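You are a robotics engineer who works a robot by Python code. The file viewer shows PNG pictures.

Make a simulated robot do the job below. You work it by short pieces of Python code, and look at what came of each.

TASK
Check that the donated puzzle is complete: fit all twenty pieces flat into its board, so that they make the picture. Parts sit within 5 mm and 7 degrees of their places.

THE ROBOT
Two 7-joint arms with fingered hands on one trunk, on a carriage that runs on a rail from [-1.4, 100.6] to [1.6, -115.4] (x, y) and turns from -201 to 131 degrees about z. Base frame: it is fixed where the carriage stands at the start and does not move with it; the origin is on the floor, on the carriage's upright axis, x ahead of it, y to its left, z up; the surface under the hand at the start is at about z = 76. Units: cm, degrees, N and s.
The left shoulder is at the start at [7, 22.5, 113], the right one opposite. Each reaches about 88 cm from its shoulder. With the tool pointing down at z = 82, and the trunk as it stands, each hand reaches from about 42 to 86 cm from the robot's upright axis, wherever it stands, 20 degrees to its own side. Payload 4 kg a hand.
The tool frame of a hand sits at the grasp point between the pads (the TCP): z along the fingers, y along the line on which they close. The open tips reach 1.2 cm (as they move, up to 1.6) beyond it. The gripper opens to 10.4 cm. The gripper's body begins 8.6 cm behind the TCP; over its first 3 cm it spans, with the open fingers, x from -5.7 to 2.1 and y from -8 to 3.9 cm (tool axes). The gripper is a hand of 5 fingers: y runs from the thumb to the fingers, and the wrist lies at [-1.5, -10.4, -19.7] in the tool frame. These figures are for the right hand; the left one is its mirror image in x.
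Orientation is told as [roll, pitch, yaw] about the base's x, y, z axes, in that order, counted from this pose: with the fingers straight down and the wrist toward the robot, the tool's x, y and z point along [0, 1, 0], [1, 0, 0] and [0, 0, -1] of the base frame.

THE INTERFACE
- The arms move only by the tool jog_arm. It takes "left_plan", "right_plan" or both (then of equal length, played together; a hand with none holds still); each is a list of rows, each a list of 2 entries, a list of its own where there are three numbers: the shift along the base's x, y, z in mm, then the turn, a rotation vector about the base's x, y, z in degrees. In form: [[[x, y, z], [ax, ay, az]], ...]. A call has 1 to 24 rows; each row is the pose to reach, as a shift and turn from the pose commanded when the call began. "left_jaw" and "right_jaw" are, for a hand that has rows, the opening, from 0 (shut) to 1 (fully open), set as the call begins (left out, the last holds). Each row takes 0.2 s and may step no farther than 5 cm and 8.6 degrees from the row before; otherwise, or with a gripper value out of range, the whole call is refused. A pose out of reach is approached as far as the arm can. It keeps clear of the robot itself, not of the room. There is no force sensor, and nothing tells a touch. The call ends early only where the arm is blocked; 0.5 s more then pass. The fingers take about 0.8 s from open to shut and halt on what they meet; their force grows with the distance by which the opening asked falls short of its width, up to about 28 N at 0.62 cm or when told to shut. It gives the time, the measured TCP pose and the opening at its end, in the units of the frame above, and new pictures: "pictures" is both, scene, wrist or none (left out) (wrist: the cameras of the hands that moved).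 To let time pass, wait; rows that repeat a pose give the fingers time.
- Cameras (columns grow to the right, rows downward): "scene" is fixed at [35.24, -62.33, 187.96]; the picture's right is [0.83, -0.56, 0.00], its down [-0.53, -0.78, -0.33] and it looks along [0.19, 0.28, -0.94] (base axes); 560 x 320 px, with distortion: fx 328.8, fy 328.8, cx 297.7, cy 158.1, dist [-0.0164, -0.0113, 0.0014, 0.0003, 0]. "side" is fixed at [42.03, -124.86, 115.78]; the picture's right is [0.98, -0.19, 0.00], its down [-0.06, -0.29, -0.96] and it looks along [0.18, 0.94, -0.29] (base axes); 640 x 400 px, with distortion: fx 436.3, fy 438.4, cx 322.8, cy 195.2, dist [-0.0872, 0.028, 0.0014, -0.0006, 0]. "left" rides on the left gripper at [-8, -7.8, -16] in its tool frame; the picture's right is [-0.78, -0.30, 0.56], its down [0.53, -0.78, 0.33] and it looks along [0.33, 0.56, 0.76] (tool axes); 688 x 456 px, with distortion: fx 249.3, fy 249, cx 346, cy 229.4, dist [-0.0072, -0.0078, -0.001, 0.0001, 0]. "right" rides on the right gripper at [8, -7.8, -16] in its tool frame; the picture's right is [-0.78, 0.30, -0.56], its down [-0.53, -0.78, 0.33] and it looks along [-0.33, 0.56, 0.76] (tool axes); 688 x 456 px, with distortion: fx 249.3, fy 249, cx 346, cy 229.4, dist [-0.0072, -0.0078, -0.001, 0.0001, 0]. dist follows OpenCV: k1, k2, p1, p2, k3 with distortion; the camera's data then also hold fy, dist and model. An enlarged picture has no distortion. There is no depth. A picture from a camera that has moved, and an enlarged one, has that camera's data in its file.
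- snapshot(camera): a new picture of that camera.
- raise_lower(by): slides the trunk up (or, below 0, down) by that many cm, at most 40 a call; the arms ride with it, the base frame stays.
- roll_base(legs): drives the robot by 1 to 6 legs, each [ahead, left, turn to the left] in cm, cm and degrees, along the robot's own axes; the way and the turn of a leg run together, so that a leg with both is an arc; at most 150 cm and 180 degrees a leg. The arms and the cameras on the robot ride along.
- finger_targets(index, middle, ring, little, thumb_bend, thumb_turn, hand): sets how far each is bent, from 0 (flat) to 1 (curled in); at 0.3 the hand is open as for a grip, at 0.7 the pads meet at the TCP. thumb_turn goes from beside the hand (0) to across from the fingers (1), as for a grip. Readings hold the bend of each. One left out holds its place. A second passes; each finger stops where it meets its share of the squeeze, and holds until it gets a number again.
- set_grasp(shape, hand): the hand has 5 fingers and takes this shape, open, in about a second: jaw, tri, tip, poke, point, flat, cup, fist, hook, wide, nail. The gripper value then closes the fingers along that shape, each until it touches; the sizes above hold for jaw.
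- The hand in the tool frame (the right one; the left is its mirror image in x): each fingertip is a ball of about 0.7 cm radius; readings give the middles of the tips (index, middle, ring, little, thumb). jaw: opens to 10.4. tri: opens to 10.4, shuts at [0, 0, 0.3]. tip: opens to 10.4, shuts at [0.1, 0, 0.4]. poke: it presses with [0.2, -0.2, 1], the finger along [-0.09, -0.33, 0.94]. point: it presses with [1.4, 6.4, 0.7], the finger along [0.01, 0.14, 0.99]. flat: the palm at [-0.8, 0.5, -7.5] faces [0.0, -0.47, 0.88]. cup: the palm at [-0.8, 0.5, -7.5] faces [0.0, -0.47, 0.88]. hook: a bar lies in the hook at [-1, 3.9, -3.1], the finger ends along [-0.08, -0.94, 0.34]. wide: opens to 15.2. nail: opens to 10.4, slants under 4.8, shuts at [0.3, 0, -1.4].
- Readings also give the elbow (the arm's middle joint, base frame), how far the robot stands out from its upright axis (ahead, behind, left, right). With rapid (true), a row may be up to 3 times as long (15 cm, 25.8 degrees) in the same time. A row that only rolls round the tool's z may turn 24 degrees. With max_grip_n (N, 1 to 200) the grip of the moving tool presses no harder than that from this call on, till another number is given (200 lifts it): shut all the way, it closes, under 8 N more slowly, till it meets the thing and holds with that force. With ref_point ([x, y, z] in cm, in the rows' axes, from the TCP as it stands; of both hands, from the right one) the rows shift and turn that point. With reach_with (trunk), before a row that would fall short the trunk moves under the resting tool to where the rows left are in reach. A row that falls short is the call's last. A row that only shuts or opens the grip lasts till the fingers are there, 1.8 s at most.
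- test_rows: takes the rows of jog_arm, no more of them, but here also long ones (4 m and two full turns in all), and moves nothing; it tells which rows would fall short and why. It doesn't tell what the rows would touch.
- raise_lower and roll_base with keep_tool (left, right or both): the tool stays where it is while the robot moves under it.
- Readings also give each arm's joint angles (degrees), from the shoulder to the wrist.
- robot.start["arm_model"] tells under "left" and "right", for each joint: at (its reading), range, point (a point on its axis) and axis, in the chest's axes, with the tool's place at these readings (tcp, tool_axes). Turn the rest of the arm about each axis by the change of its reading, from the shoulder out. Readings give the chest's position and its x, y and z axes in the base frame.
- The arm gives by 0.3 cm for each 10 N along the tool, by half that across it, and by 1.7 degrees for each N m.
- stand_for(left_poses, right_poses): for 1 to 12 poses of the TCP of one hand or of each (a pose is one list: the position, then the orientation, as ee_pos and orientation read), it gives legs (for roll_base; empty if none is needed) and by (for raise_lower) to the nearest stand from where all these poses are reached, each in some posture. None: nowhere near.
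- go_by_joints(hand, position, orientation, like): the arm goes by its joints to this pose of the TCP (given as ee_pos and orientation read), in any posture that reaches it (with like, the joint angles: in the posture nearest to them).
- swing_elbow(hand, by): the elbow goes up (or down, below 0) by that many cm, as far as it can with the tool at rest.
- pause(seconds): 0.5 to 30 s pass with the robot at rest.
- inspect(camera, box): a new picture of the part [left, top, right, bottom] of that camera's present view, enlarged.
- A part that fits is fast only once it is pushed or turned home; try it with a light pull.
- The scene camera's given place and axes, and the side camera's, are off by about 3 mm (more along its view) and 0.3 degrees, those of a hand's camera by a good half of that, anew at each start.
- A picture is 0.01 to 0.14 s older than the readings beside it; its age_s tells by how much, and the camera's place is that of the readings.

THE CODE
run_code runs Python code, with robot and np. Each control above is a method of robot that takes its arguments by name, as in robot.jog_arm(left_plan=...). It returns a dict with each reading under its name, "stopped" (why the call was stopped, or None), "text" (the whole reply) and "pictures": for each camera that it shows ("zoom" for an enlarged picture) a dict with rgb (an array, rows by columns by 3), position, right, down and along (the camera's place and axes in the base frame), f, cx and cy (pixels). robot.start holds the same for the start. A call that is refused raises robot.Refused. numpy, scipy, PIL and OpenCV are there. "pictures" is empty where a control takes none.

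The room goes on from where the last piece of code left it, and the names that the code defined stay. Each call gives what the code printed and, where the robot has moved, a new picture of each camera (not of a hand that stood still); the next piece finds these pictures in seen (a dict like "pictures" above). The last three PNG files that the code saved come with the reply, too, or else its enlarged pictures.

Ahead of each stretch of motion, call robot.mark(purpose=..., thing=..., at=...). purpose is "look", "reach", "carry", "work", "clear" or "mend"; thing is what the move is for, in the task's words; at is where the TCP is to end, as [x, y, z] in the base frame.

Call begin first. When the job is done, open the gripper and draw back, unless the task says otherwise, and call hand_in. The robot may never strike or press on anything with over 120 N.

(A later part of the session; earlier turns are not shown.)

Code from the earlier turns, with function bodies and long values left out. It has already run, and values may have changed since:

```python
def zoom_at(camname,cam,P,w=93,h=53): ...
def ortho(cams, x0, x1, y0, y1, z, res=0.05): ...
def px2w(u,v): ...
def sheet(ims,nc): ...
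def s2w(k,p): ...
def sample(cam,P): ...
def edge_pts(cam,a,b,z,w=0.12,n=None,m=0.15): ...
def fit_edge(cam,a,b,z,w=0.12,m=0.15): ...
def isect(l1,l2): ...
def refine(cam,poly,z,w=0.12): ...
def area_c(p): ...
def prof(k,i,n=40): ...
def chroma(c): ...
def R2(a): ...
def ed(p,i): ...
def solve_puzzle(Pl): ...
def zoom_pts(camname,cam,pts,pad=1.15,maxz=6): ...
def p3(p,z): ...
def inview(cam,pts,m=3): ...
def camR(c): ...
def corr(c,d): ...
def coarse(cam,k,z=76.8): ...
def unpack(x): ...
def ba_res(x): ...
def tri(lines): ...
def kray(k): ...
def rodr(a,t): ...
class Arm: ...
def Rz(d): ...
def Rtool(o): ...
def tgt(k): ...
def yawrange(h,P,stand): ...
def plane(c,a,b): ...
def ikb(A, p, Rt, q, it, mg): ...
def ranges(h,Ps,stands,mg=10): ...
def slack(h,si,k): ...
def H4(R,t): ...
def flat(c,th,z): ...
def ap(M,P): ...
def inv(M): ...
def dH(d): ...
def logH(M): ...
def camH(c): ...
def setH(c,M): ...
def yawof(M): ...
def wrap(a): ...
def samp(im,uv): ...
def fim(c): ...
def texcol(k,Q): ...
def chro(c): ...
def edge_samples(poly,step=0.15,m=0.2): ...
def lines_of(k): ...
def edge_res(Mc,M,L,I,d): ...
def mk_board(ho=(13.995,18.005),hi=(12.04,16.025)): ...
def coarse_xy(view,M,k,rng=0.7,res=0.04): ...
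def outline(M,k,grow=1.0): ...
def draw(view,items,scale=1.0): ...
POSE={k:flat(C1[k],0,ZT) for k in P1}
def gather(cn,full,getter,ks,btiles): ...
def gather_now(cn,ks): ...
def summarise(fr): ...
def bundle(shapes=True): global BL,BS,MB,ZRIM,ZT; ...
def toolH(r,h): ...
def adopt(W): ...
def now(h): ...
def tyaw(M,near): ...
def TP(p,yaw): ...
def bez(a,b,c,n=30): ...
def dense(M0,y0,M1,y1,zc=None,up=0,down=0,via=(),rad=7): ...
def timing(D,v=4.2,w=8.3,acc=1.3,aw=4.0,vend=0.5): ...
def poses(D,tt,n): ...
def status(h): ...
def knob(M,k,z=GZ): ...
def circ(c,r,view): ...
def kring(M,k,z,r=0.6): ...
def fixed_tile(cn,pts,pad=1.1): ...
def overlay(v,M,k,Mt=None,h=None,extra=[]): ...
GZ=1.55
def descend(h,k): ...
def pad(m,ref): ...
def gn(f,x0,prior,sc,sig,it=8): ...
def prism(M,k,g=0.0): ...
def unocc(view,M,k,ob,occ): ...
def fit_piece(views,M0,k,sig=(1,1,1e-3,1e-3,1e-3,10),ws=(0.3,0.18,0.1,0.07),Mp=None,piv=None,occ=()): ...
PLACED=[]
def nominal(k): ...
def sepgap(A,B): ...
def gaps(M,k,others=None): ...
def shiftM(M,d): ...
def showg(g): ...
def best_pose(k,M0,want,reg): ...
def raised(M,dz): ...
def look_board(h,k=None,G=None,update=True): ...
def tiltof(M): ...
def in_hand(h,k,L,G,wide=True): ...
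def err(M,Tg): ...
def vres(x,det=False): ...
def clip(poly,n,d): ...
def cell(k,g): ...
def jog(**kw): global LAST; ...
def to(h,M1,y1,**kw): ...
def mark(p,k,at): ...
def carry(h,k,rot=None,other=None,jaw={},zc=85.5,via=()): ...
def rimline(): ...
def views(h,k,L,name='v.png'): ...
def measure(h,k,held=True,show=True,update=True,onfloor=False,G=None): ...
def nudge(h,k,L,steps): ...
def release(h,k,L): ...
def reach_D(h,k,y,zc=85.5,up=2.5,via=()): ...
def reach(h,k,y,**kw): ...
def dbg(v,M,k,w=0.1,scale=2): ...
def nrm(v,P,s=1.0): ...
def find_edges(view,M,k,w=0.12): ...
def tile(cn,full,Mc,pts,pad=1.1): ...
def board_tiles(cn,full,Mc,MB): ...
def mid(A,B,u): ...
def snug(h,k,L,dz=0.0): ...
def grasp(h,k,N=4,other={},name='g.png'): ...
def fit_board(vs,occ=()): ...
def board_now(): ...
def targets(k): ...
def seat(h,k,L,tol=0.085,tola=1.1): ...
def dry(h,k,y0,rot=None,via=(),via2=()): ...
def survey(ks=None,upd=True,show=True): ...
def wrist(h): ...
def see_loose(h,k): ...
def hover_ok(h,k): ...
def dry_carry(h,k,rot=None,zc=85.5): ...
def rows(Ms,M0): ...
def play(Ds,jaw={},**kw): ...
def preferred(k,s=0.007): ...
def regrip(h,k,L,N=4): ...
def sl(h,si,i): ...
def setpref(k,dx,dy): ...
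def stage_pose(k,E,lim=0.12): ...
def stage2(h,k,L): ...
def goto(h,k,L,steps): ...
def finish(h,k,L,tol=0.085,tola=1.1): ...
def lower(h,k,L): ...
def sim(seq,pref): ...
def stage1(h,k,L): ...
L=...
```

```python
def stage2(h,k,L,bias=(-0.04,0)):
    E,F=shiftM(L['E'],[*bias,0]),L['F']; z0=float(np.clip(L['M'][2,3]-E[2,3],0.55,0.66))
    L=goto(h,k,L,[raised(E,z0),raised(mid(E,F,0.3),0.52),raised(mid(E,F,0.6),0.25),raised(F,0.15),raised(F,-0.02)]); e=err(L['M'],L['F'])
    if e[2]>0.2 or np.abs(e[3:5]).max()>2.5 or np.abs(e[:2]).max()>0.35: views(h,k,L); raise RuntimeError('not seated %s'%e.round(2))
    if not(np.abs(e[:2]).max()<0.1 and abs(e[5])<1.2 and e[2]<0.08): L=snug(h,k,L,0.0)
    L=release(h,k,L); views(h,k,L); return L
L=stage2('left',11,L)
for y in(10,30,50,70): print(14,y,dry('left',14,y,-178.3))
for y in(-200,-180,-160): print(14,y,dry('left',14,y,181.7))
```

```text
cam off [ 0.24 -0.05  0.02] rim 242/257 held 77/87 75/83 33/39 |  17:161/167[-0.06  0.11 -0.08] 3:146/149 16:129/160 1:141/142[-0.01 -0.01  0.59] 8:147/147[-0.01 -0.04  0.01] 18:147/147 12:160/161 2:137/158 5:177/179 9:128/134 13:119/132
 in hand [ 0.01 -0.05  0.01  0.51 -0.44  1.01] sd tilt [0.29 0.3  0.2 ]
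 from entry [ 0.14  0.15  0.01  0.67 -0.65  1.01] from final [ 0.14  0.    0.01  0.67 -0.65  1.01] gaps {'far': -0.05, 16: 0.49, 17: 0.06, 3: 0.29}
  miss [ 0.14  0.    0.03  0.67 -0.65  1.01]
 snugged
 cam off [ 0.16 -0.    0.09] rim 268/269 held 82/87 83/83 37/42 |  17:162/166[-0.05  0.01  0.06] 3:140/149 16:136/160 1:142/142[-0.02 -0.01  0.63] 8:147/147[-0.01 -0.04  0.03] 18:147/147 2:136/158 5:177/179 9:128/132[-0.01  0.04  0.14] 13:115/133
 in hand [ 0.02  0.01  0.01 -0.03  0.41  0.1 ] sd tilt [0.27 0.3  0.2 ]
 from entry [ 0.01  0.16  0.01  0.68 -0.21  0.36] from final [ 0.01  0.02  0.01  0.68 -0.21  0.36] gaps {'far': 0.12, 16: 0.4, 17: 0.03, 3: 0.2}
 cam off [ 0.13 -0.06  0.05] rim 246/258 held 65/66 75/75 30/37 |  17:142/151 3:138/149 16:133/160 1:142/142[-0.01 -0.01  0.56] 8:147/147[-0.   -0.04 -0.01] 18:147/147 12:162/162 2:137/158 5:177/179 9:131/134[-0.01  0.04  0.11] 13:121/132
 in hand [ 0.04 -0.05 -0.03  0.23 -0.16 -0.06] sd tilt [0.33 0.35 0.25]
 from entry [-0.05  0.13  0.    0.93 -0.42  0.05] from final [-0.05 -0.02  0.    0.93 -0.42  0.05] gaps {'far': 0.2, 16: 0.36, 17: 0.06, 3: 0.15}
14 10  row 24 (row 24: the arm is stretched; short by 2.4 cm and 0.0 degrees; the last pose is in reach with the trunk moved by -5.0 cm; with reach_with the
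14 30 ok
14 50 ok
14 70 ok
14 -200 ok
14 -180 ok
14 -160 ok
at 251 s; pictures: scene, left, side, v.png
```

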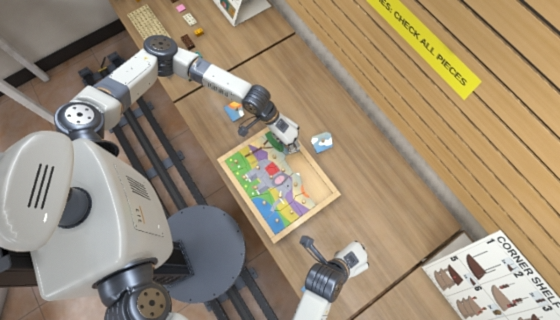

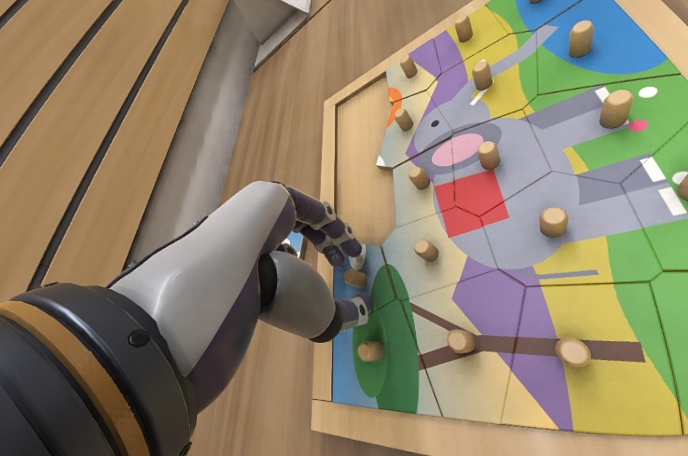

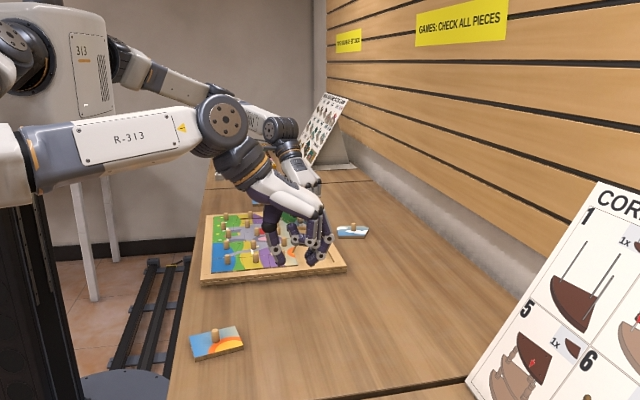

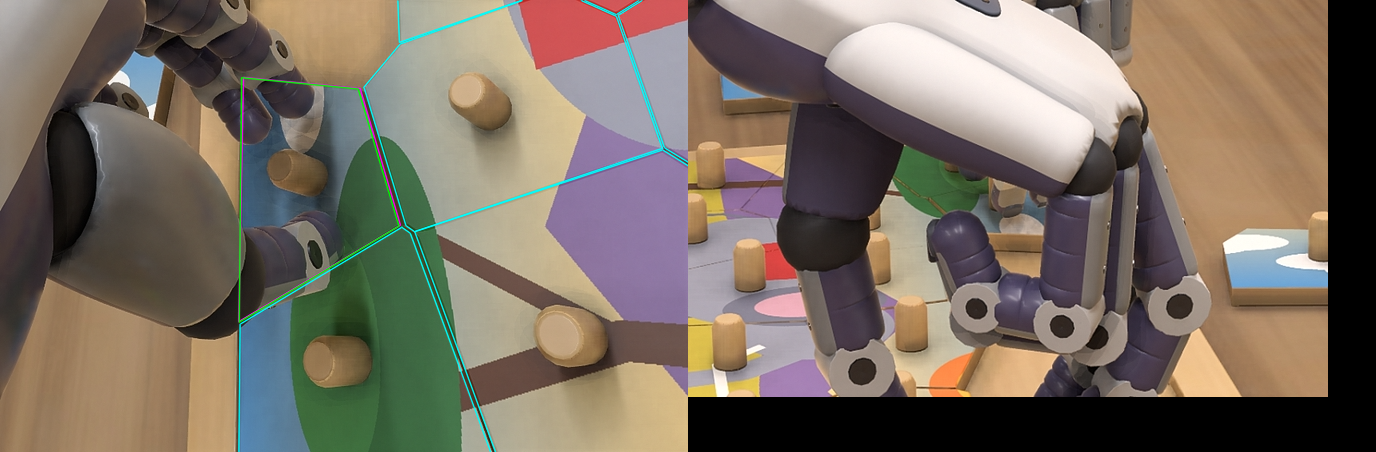

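```python
POSE[1]=shiftM(POSE[1],[-0.02,-0.01,0.58]); POSE[8]=shiftM(POSE[8],[0,-0.03,0]); POSE[9]=shiftM(POSE[9],[-0.01,0.03,0.1])
mark('reach',7,knob(POSE[7],7,GZ))
play({'left':reach_D('left',14,55),'right':reach_D('right',7,10,up=0,zc=87)}); status('left'); status('right'); survey([11,17,3,1,2,9])
print(dry('right',7,10))
grasp('right',7)
if dry_carry('right',7,zc=85):
    carry('right',7,zc=85); L=hover_ok('right',7); views('right',7,L)
```

```text
left [48.48, -0.74, 80.93] [-0.1, -0.1, 54.9] w 2.75 q [42.8, 58.2, -67.1, 122.5, 28.2, -106.0, 118.3] elb [27.3, 20.25, 103.08] chest [0.33, -27.14, 117.1] t 255.7
right [68.03, -29.62, 80.91] [-0.1, 0.1, 10.3] w 2.62 q [57.4, 2.4, -62.6, 62.2, 28.2, -63.7, 37.0] elb [33.71, -53.4, 99.41] chest [0.33, -27.14, 117.1] t 255.7
survey 11:?[-0.01 -0.03  0.23] n[-0.11  0.1   0.05] | 17:[-0.06  0.02 -0.08] n[-0.13  0.09 -0.07] | 3:?[-0.01 -0.05 -0.28] n[-0.18  0.13 -0.04] | 1:?[ 0.04 -0.04 -0.12] n[-0.19  0.19 -0.14] | 2:?[ 0.01 -0.03 -0.02] n[-0.17  0.07  0.03] | 9:?[-0.02 -0.02 -0.27] n[-0.19  0.01  0.68]
ok
grasp 7 knob off [ 0.02 -0.05 -0.03] inl 88 shift [-0.06  0.04  0.18]
 closed: moved [ 0.09 -0.08  1.23] knob [-0.05  0.19 -0.03] 92 111 w 0.1 [[0.89, 0.9, 0.6], [-0.8, 0.9, 0.42], [0.02, -1.05, 0.32]] t 258.1
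every row is in reach
carry 7 rows 17 err [-0.04 -0.11 -0.02 -0.13  0.23  0.03]
right [55.48, -30.98, 80.87] [0.1, 0.1, 110.6] w 0.0 q [58.9, 8.4, -60.8, 59.6, 87.5, -83.5, -76.8] elb [33.4, -57.56, 100.32] chest [0.33, -27.14, 117.09] t 261.9
 cam off [ 0.01 -0.19 -0.01] rim 220/220 held 103/108 96/107 147/148 |  1:128/130 11:39/39 3:130/138 2:156/158 8:147/147 17:61/75 16:151/159 5:178/181 18:145/146 15:150/155 12:159/161 6:155/156[0.04 0.01 0.11]
 in hand [ 0.05 -0.04  0.03 -2.66  0.36 -5.41] sd tilt [0.15 0.11 0.16]
 from entry [-0.02 -0.09  1.53 -0.14 -2.48 -5.34] from final [-0.05 -0.19  1.53 -0.14 -2.48 -5.3 ] gaps {'far': -0.03, 3: 0.26, 1: -0.05, 2: -0.0, 11: -0.03}
 entry gaps {'far': 0.17, 3: 0.22, 1: 0.2, 2: 0.12, 11: 0.13}
at 262 s; pictures: scene, right, left, side, g.png, v.png
```

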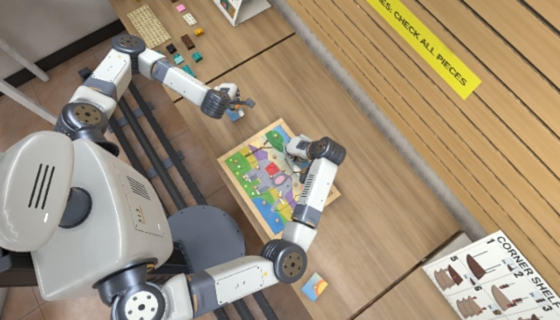

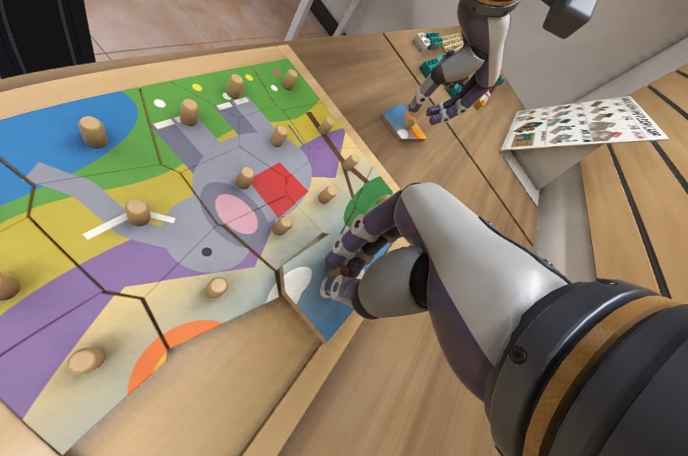

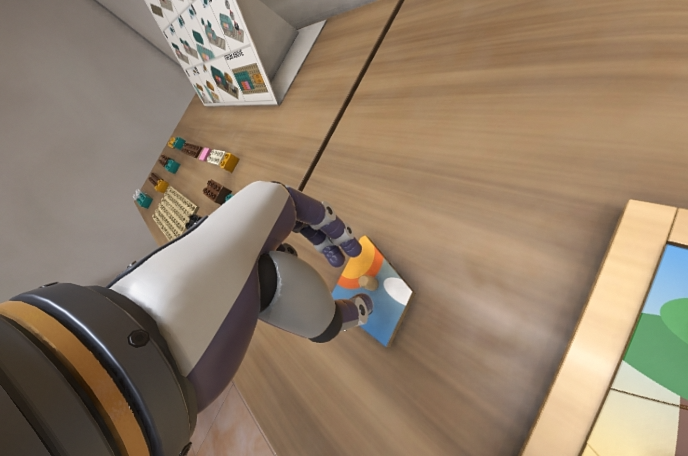

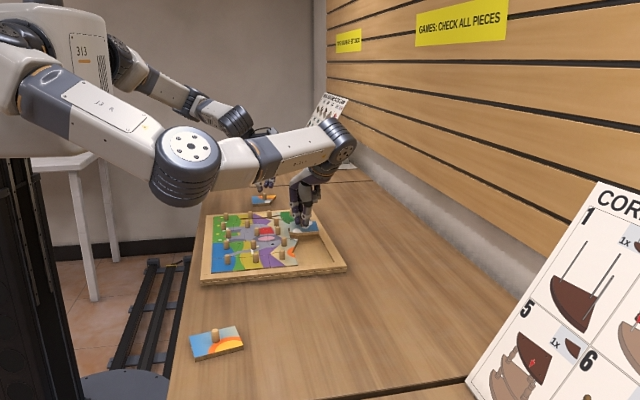

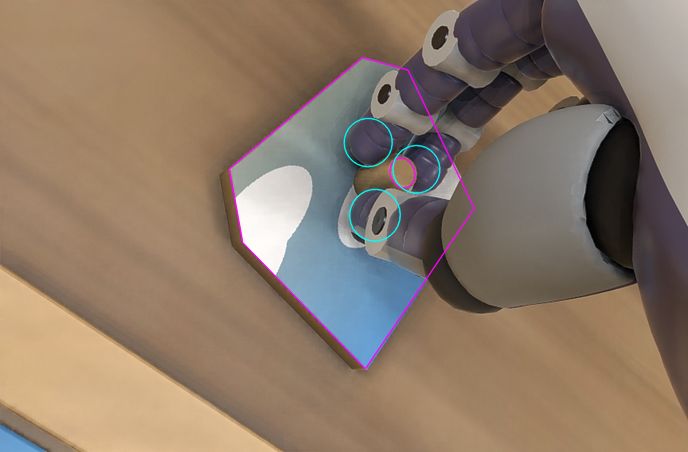

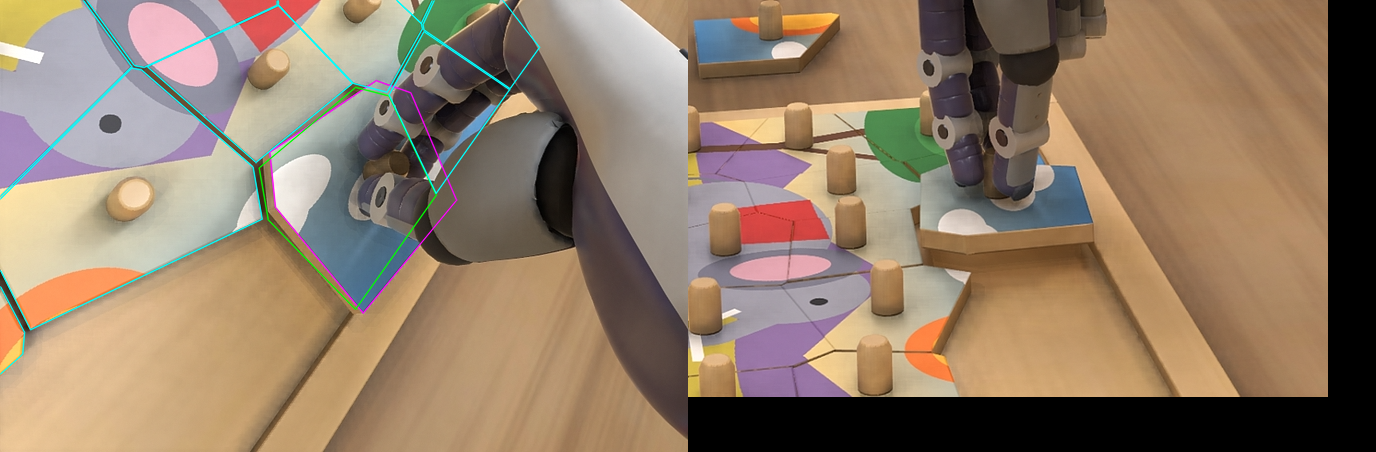

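```python
def stage1(h,k,L):
    e=err(L['M'],L['E']); assert np.abs(e[:2]).max()<0.6 and np.abs(e[3:]).max()<7.5 and 1.0<e[2]<1.9
    S=stage_pose(k,L['E']); print(' stage gaps',showg(gaps(S,k))); z0=L['M'][2,3]-S[2,3]
    return goto(h,k,L,[raised(S,min(z0,1.35)),raised(S,1.15),raised(S,0.9),raised(S,0.62)])
L=stage1('right',7,L); views('right',7,L)
```

```text
stage gaps {'far': 0.02, 3: 0.37, 1: 0.36, 2: 0.15, 11: 0.15}
 cam off [ 0.08 -0.21 -0.01] rim 219/219 held 109/109 106/107 133/139 |  1:142/142 11:12/12 3:116/119 2:144/148 8:147/147 17:49/63[-0.03 -0.04 -0.05] 16:147/161 5:177/180 18:143/144 15:150/155 12:158/160 6:155/156[0.04 0.01 0.11]
 in hand [-0.01 -0.    0.01  0.78 -0.18  0.56] sd tilt [0.17 0.13 0.16]
 from entry [ 0.24 -0.03  0.59  0.09  0.53  0.45] from final [ 0.22 -0.13  0.59  0.09  0.53  0.48] gaps {'far': -0.1, 3: 0.39, 1: 0.42, 2: 0.21, 11: 0.08}
  miss [ 0.09  0.03 -0.03  0.09  0.53  0.45]
at 263 s; pictures: scene, right, side, v.png
```

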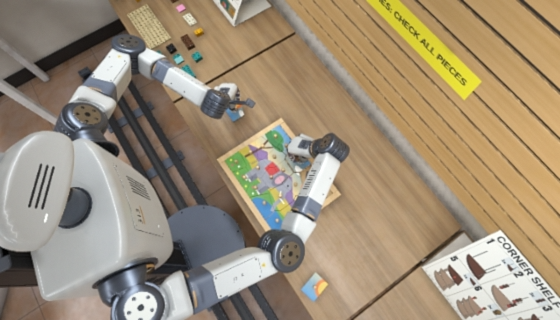

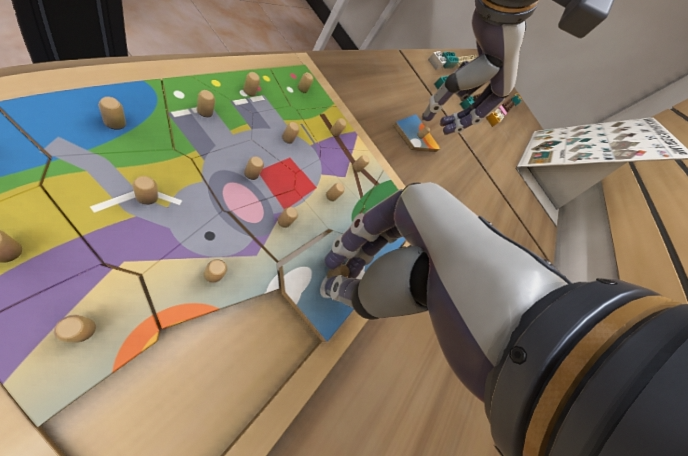

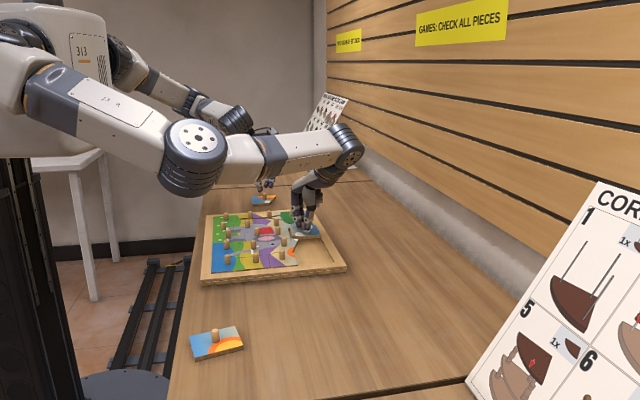

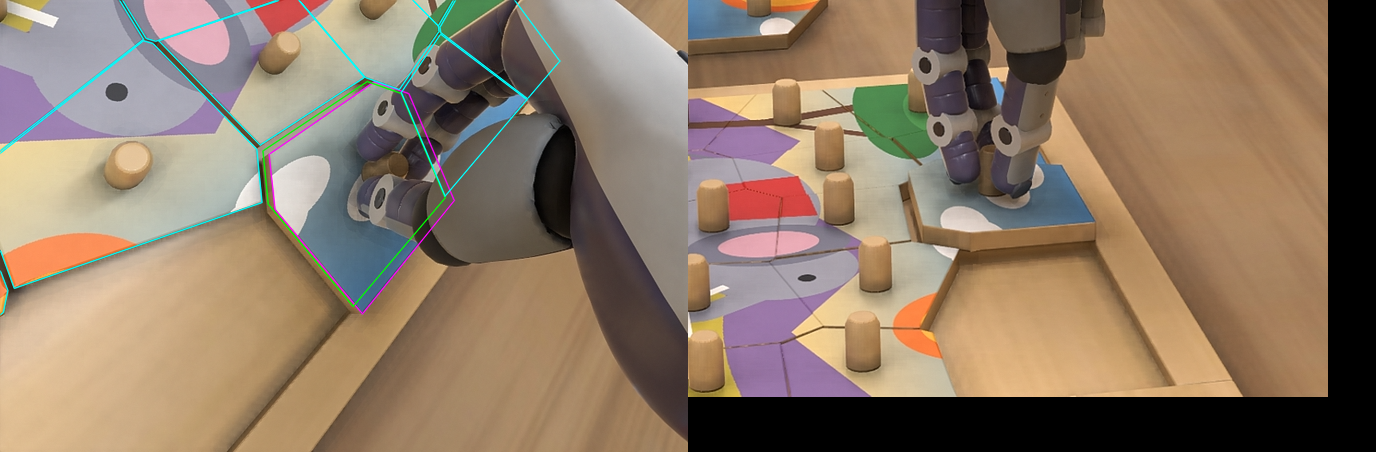

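```python
L=stage2('right',7,L,bias=(-0.05,0.03))
for y in(-90,-70,-50,-30): print(20,y,dry('right',20,y,168))
for y in(130,150,170): print(20,y,dry('right',20,y,-192))
```

```text
cam off [ 0.02 -0.17 -0.03] rim 218/218 held 106/109 106/109 138/143 |  1:140/142 3:121/124 2:156/158 8:147/147 17:47/61[-0.03 -0.04 -0.05] 16:148/162 5:177/180 18:142/143 15:147/154 12:157/160 6:154/156[0.04 0.01 0.11]
 in hand [ 0.    0.   -0.   -0.04 -0.17  0.07] sd tilt [0.17 0.13 0.16]
 from entry [ 0.03  0.11 -0.03 -0.08  0.07 -0.03] from final [ 0.    0.01 -0.03 -0.08  0.07  0.  ] gaps {'far': 0.15, 3: 0.15, 1: 0.22, 2: 0.23, 11: 0.02}
  miss [ 0.    0.01 -0.01 -0.08  0.07  0.  ]
 cam off [ 0.03 -0.18 -0.05] rim 213/213 held 99/99 97/106 133/137 |  1:142/142 3:107/110 2:156/158 8:147/147 17:44/58[-0.03 -0.04 -0.03] 16:142/158 5:177/180 18:140/141 15:148/154 12:157/160 6:155/156[0.04 0.01 0.11]
 in hand [-0.03 -0.02  0.01 -0.37 -0.11 -0.5 ] sd tilt [0.18 0.14 0.16]
 from entry [ 0.08  0.08 -0.04  0.16 -0.23 -0.51] from final [ 0.05 -0.02 -0.04  0.16 -0.23 -0.48] gaps {'far': 0.07, 3: 0.21, 1: 0.27, 2: 0.23, 11: 0.01}
20 -90 ok
20 -70 ok
20 -50 ok
20 -30 ok
20 130 ok
20 150 ok
20 170 ok
at 266 s; pictures: scene, right, side, v.png
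```

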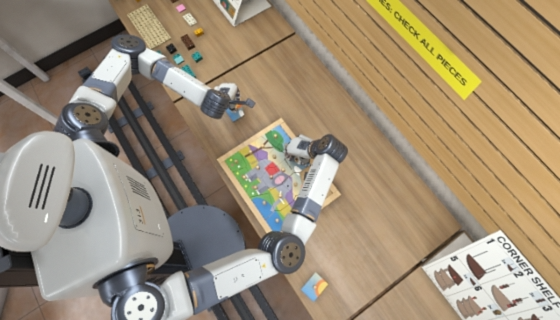

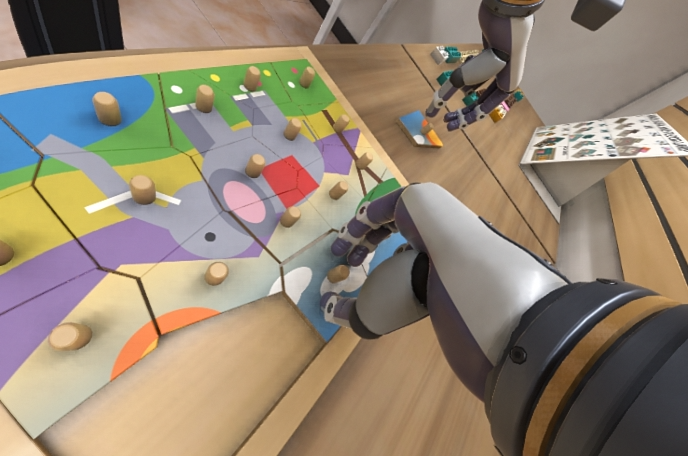

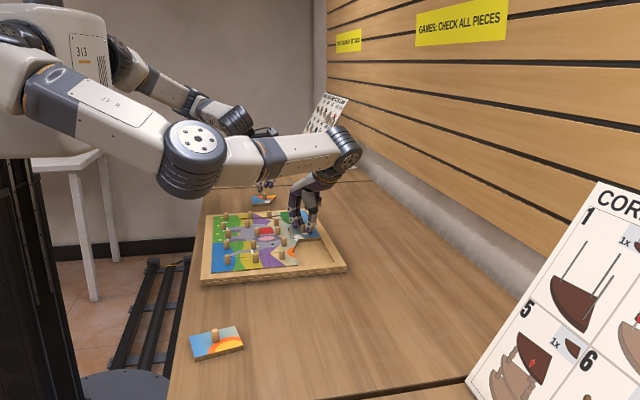

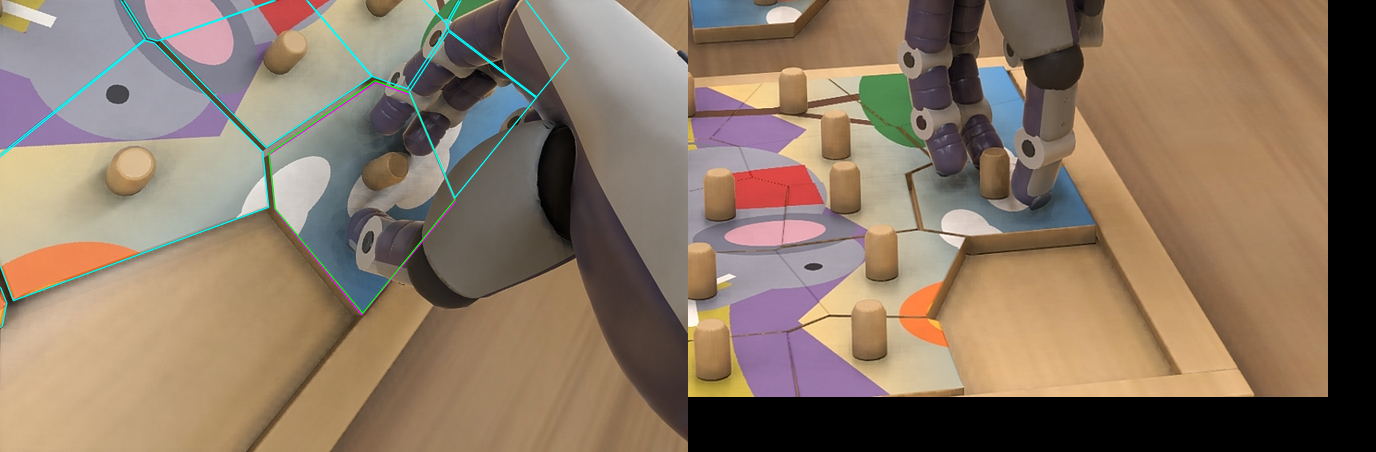

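```python
grasp('left',14,other={'right':reach_D('right',20,-50)}); status('right'); survey([7,11,2,9])
if dry_carry('left',14,-178.3):
    carry('left',14,rot=-178.3); L=stage1('left',14,hover_ok('left',14)); views('left',14,L)
```

```text
grasp 14 knob off [ 0.01 -0.04  0.07] inl 85 shift [-0.05  0.09 -0.19]
 closed: moved [-0.01  0.04  0.56] knob [0.06 0.15 0.07] 105 105 w 0.33 [[-0.96, 0.61, 0.36], [0.88, 0.99, 0.36], [0.05, -1.13, 0.34]] t 274.8
right [36.94, -68.13, 81.04] [0.3, 0.2, -49.7] w 2.87 q [10.7, 69.0, -37.1, 130.5, 21.0, -88.1, 95.4] elb [4.89, -81.69, 104.32] chest [0.39, -27.11, 117.16] t 274.8
survey 7:[-0.04 -0.04  0.09] n[-0.02  0.11 -0.43] | 11:[-0.01 -0.04  0.09] n[-0.12  0.08  0.1 ] | 2:[-0.   -0.    0.05] n[-0.17  0.06  0.06] | 9:[ 0.02 -0.02 -0.24] n[-0.18 -0.    0.56]
every row is in reach
carry 14 rows 26 err [ 0.02 -0.04  0.05  0.03 -0.1  -0.13]
left [55.23, -38.15, 80.96] [0.1, -0.1, -123.9] w 0.38 q [66.9, 9.2, -77.1, 56.5, 102.4, -74.2, -77.8] elb [41.6, -6.13, 104.16] chest [0.35, -27.2, 117.39] t 280.7
 cam off [ 0.14 -0.15 -0.  ] rim 188/188 held 101/103 79/103 126/129 |  2:125/157 7:167/168 9:89/106 1:142/142 5:178/181 8:146/146 13:96/140 3:149/149 10:176/177 15:153/155 19:126/156
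 in hand [ 0.01 -0.04  0.09 -1.49  0.24  0.3 ] sd tilt [0.16 0.24 0.12]
 from entry [ 0.   -0.02  1.49  1.72 -0.21  0.2 ] from final [-0.02 -0.2   1.49  1.72 -0.21  0.2 ] gaps {'far': 0.16, 9: 0.14, 2: 0.21, 7: 0.19}
 entry gaps {'far': 0.17, 9: 0.17, 2: 0.2, 7: 0.18}
 stage gaps {'far': 0.04, 9: 0.22, 2: 0.34, 7: 0.22}
 cam off [ 0.11 -0.18  0.03] rim 176/178 held 103/103 98/103 110/112 |  2:140/158 7:164/165 9:94/108 1:142/142 5:177/180 8:147/147 13:121/139 10:176/177 15:152/155 19:125/155
 in hand [ 0.   -0.01  0.02  0.05  0.04 -0.01] sd tilt [0.24 0.22 0.12]
 from entry [ 0.05 -0.06  0.69 -0.26 -0.06  0.21] from final [ 0.03 -0.23  0.69 -0.26 -0.06  0.21] gaps {'far': 0.11, 9: 0.15, 2: 0.27, 7: 0.23}
  miss [-0.08 -0.02  0.07 -0.26 -0.06  0.21]
at 282 s; pictures: scene, right, left, side, g.png, v.png
```

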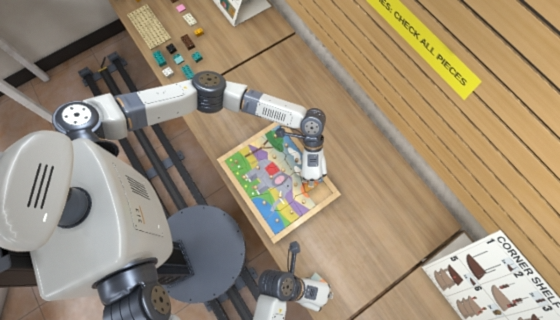

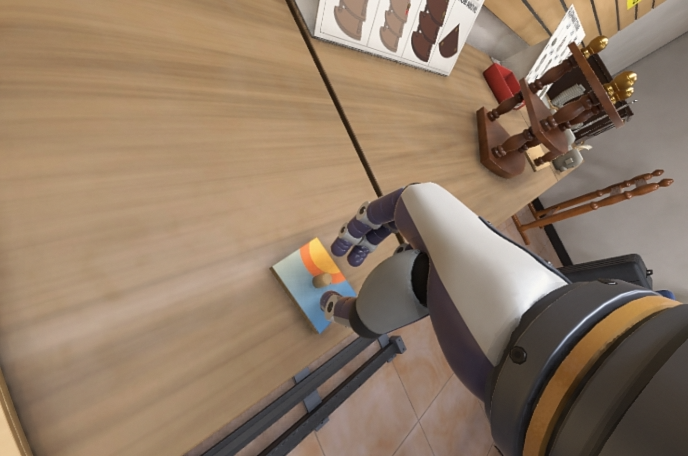

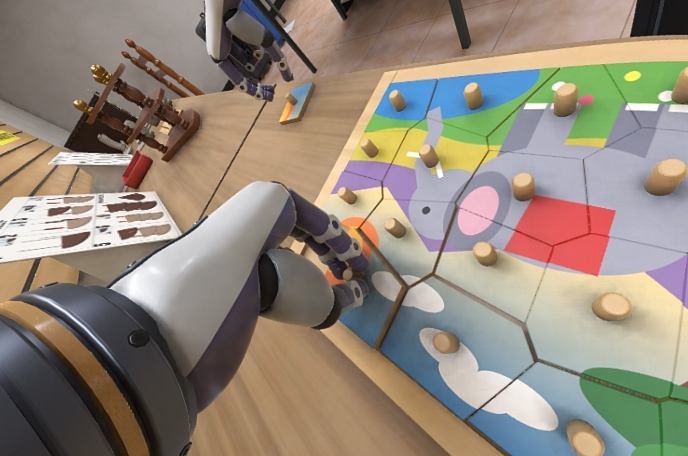

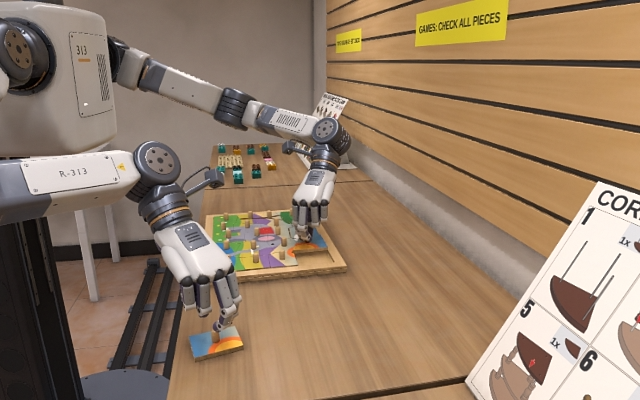

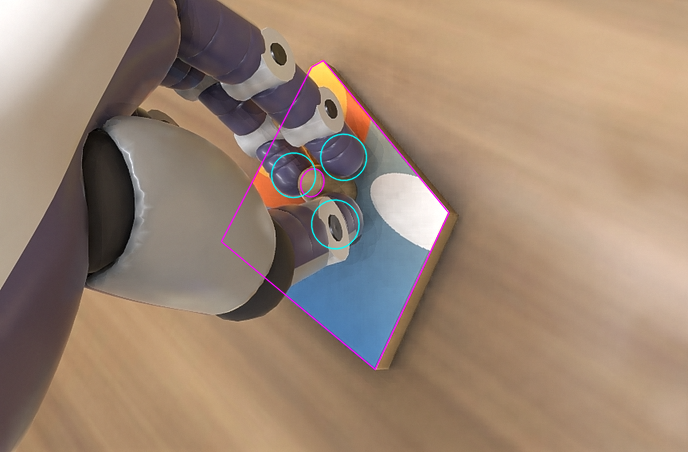

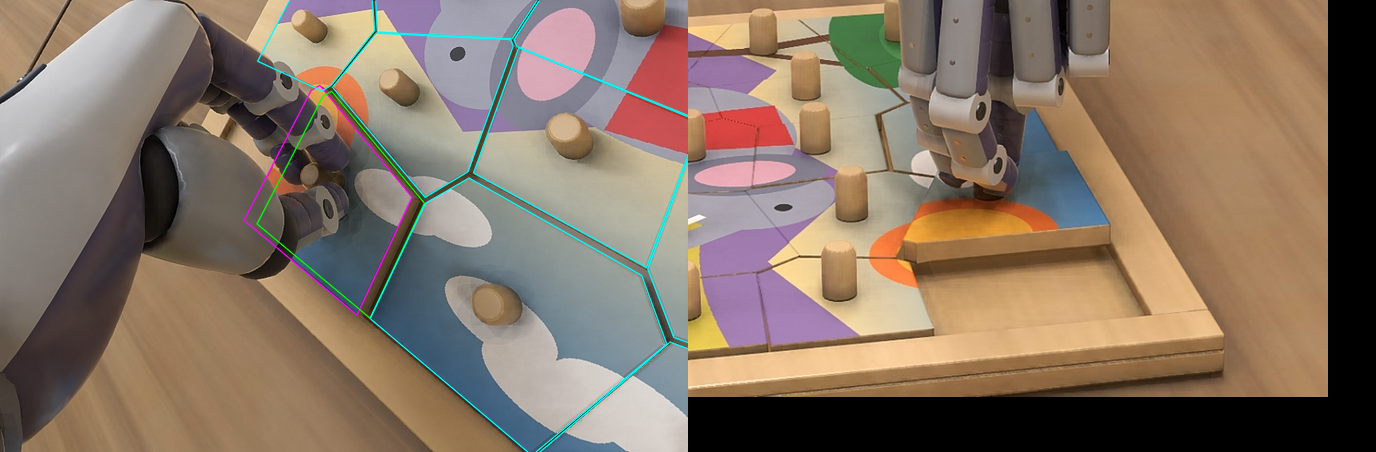

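```python
L=stage2('left',14,L,bias=(-0.04,0.03))
F,E=targets(20); print(showg(gaps(E,20)),showg(gaps(stage_pose(20,E),20)))
```

```text
cam off [ 0.15 -0.07 -0.01] rim 175/177 held 103/103 96/102 117/127 |  2:155/158 7:159/168[0.03 0.04 0.18] 9:94/104 1:142/142 5:177/180 8:146/146 13:129/139 3:149/149 10:176/177 15:152/155 19:143/156
 in hand [ 0.03  0.01  0.03 -0.29  1.02  0.1 ] sd tilt [0.4  0.21 0.13]
 from entry [ 0.05  0.22 -0.01  0.36 -0.68 -0.23] from final [ 0.03  0.05 -0.01  0.36 -0.68 -0.23] gaps {'far': 0.1, 9: 0.37, 2: 0.16, 7: -0.03}
  miss [ 0.03  0.05  0.01  0.36 -0.68 -0.23]
 cam off [ 0.12 -0.1  -0.04] rim 170/171 held 96/96 73/78 90/100 |  2:148/157 7:162/168[0.03 0.04 0.15] 9:90/96 1:142/142[ 0.04 -0.01 -0.14] 5:178/181 8:146/146 13:129/139 3:148/149 10:176/177 15:153/155 19:145/155
 in hand [-0.03 -0.03  0.04  0.21 -0.12 -0.05] sd tilt [0.21 0.24 0.13]
 from entry [ 0.03  0.2  -0.02  0.17 -0.56 -0.29] from final [ 0.02  0.03 -0.02  0.17 -0.56 -0.29] gaps {'far': 0.11, 9: 0.35, 2: 0.15, 7: -0.01}
{'far': 0.17, 'right': 0.19, 9: 0.17, 14: 0.19} {'far': 0.1, 'right': 0.14, 9: 0.24, 14: 0.24}
at 285 s; pictures: scene, left, side, v.png
```

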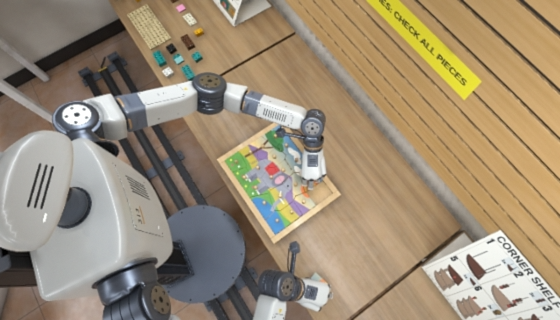

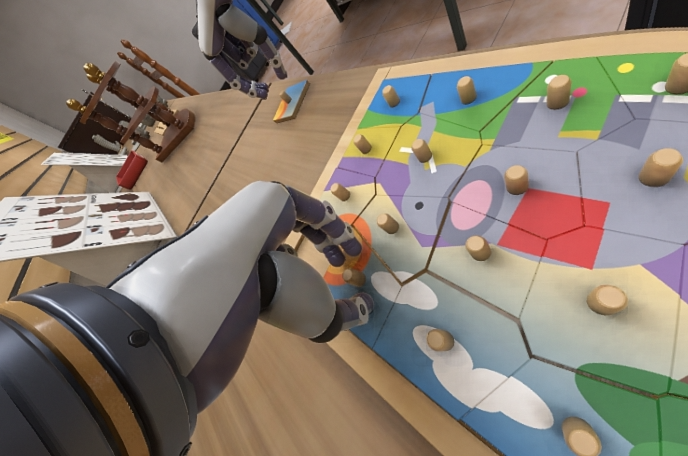

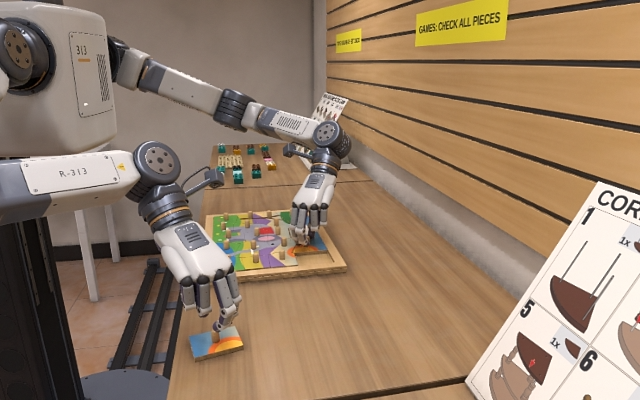

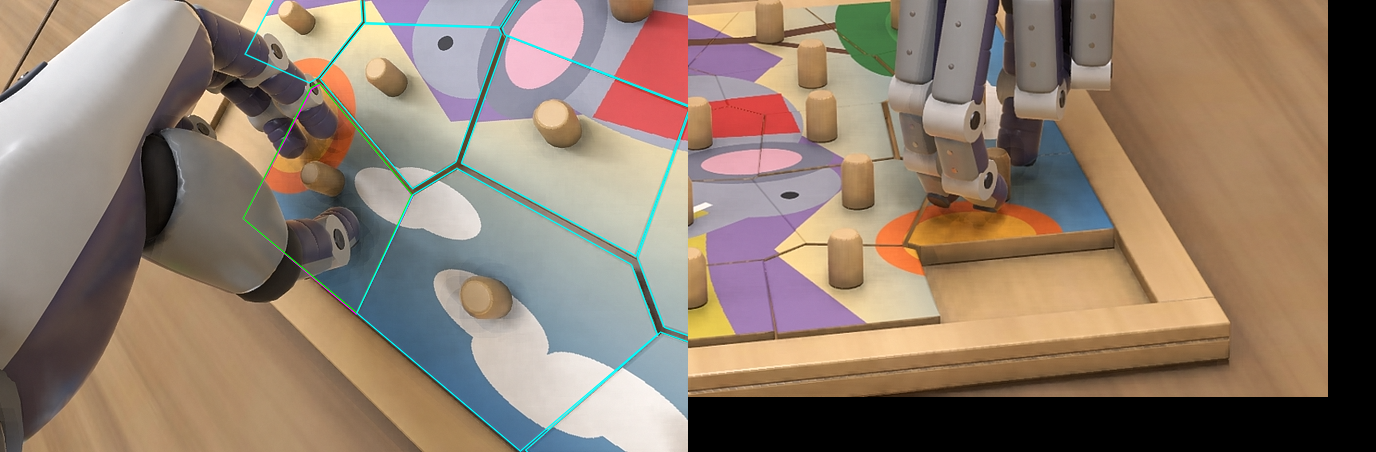

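```python
setpref(20,-0.06,0.06)
grasp('right',20,other={'left':to('left',TP([55,-3,94],-85),-85,zc=90,up=2.5)}); status('left'); survey([14,7,9])
if dry_carry('right',20,168):
    carry('right',20,rot=168); L=stage1('right',20,hover_ok('right',20)); views('right',20,L)
```

```text
grasp 20 knob off [ 0.06 -0.05  0.06] inl 89 shift [-0.12 -0.04 -0.06]
 closed: moved [-0.05  0.05  0.63] knob [0.05 0.05 0.07] 99 104 w 0.19 [[0.83, 0.86, 0.47], [-0.9, 0.61, 0.35], [0.0, -1.13, 0.27]] t 289.5
left [55.02, -2.93, 93.93] [-0.1, 0.3, -84.9] w 2.82 q [66.7, 67.4, -65.2, 95.2, 111.5, -71.9, -56.3] elb [27.76, 23.04, 111.59] chest [0.38, -27.17, 116.87] t 289.5
survey 14:[-0.02  0.01  0.12] n[-0.05  0.21 -0.24] | 7:?[-0.02  0.11  0.15] n[-0.02  0.11 -0.43] | 9:[ 0.01 -0.01 -0.11] n[-0.18 -0.01  0.5 ]
every row is in reach
carry 20 rows 25 err [ 0.   -0.15 -0.07  0.07 -0.21  0.11]
right [55.76, -44.59, 80.92] [-0.5, 0.1, 117.0] w 0.2 q [59.1, 20.2, -57.5, 58.5, 91.9, -92.9, -93.3] elb [31.66, -63.73, 101.23] chest [0.31, -27.17, 117.21] t 295.6
 cam off [-0.02 -0.13 -0.06] rim 330/331 held 80/80 41/50 99/103 |  14:28/28 9:116/136 2:129/130 13:115/140[-0.01 -0.05 -0.07] 5:177/180 7:51/53[-0.    0.05  0.21] 1:139/142 19:124/155[ 0.01 -0.07 -0.04] 8:140/140 10:175/177[-0.02 -0.05 -0.03] 3:116/121 11:15/15
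 in hand [0.01 0.02 0.03 1.78 1.73 3.78] sd tilt [0.29 0.24 0.21]
 from entry [ 0.03 -0.04  1.47 -2.07 -1.55  3.92] from final [ 0.02 -0.    1.47 -2.07 -1.55  3.92] gaps {'far': -0.03, 'right': -0.08, 9: 0.08, 14: 0.01}
 entry gaps {'far': 0.17, 'right': 0.2, 9: 0.17, 14: 0.2}
 stage gaps {'far': 0.1, 'right': 0.15, 9: 0.24, 14: 0.24}
 cam off [ 0.02 -0.17  0.01] rim 332/335 held 81/82 64/71 103/107 |  14:38/39 9:116/135 2:149/151 13:110/140[-0.01 -0.05 -0.06] 5:177/180 7:65/67[-0.    0.05  0.22] 1:134/138 19:124/155 8:139/139 10:175/177[-0.02 -0.06 -0.03] 3:127/133 11:49/49
 in hand [-0.02  0.01 -0.02  0.74  0.49 -0.26] sd tilt [0.21 0.26 0.2 ]
 from entry [ 0.07 -0.14  0.68 -0.77 -0.01 -0.31] from final [ 0.05 -0.1   0.68 -0.77 -0.01 -0.31] gaps {'far': 0.09, 'right': 0.03, 9: 0.22, 14: 0.35}
  miss [-0.   -0.1   0.06 -0.77 -0.01 -0.31]
at 297 s; pictures: scene, right, left, side, g.png, v.png
```

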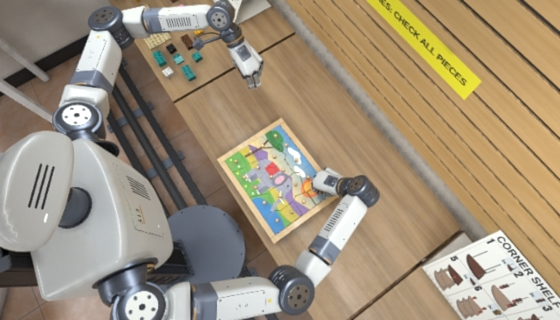

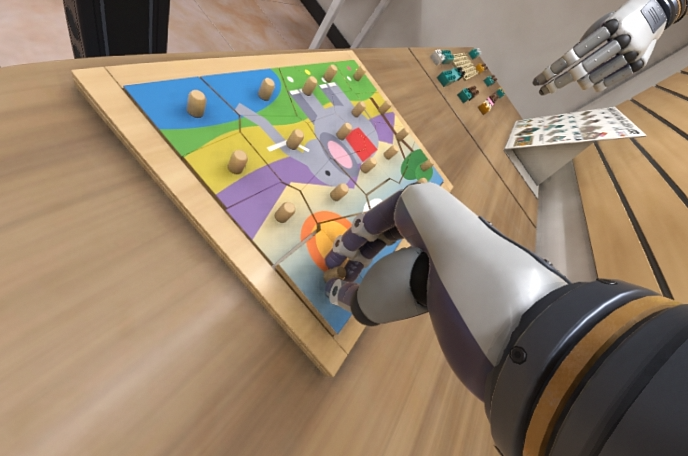

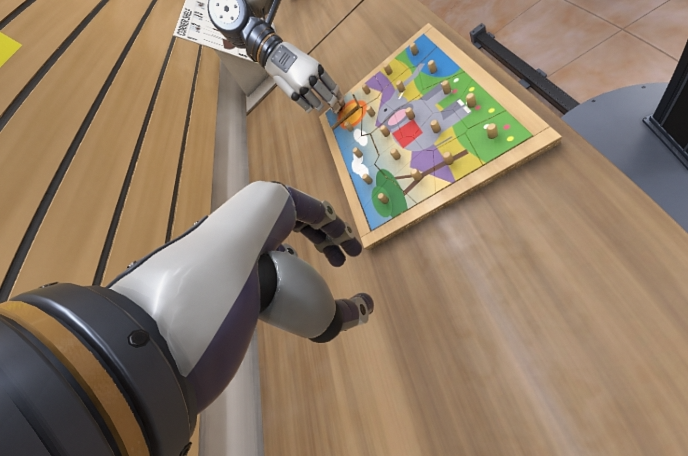

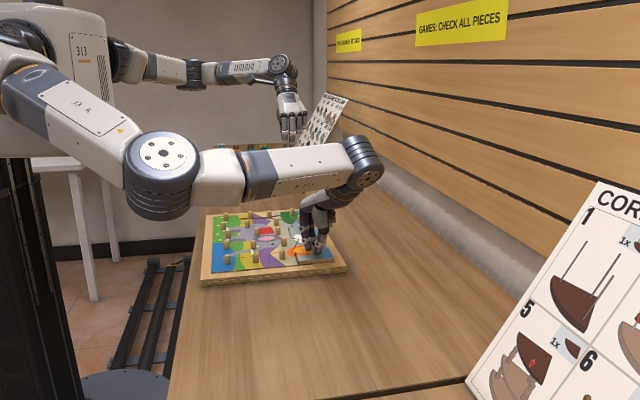

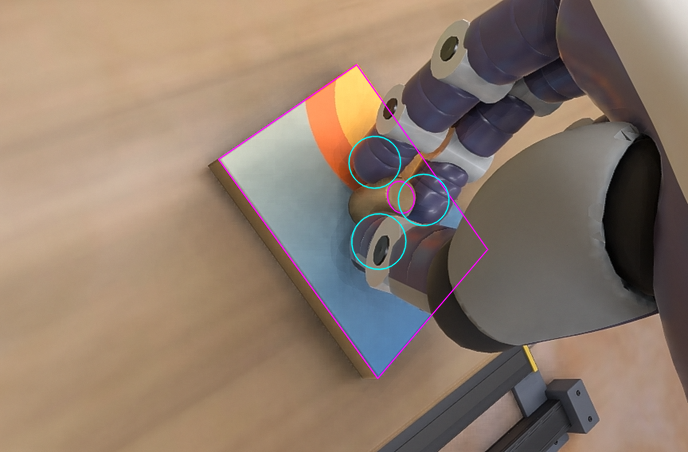

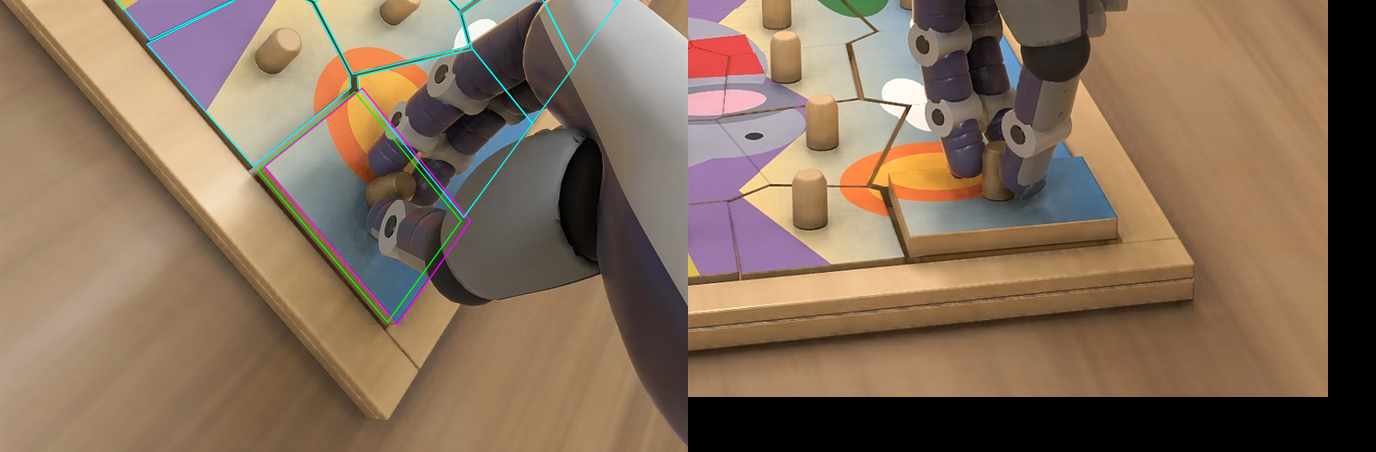

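```python
setpref(20,-0.07,0.1); L['F'],L['E']=targets(20)
L=stage2('right',20,L,bias=(-0.03,0.04))
```

```text
cam off [ 0.02 -0.2   0.05] rim 304/310 held 83/85 70/72 99/107 |  14:43/44 9:122/137 2:142/145 13:112/139[-0.01 -0.04 -0.04] 5:177/180 7:64/64[-0.01  0.06  0.25] 1:132/134 8:139/139 19:124/155 10:175/177[-0.02 -0.05 -0.02] 3:122/129 11:48/48
 in hand [ 0.01 -0.01 -0.05 -0.37  0.27 -0.31] sd tilt [0.21 0.26 0.19]
 from entry [-0.    0.08 -0.05  0.22 -0.25 -0.08] from final [-0.01  0.08 -0.05  0.22 -0.25 -0.08] gaps {'far': 0.17, 'right': 0.27, 9: 0.16, 14: 0.12}
  miss [-0.01  0.08 -0.03  0.22 -0.25 -0.08]
 cam off [ 0.01 -0.2   0.03] rim 302/307 held 75/75 64/68 91/99 |  14:33/33 9:119/135 2:124/125 13:116/140[-0.01 -0.04 -0.04] 5:177/180 7:52/52[-0.    0.05  0.2 ] 1:132/134 8:139/139 19:123/154 10:175/177[-0.02 -0.05 -0.03] 3:120/131 11:46/46
 in hand [ 0.01  0.    0.04 -0.19 -0.02  0.1 ] sd tilt [0.32 0.26 0.21]
 from entry [-0.02  0.07 -0.06  0.39 -0.25 -0.  ] from final [-0.03  0.07 -0.06  0.39 -0.25 -0.  ] gaps {'far': 0.19, 'right': 0.27, 9: 0.15, 14: 0.12}
at 299 s; pictures: scene, right, side, v.png
```

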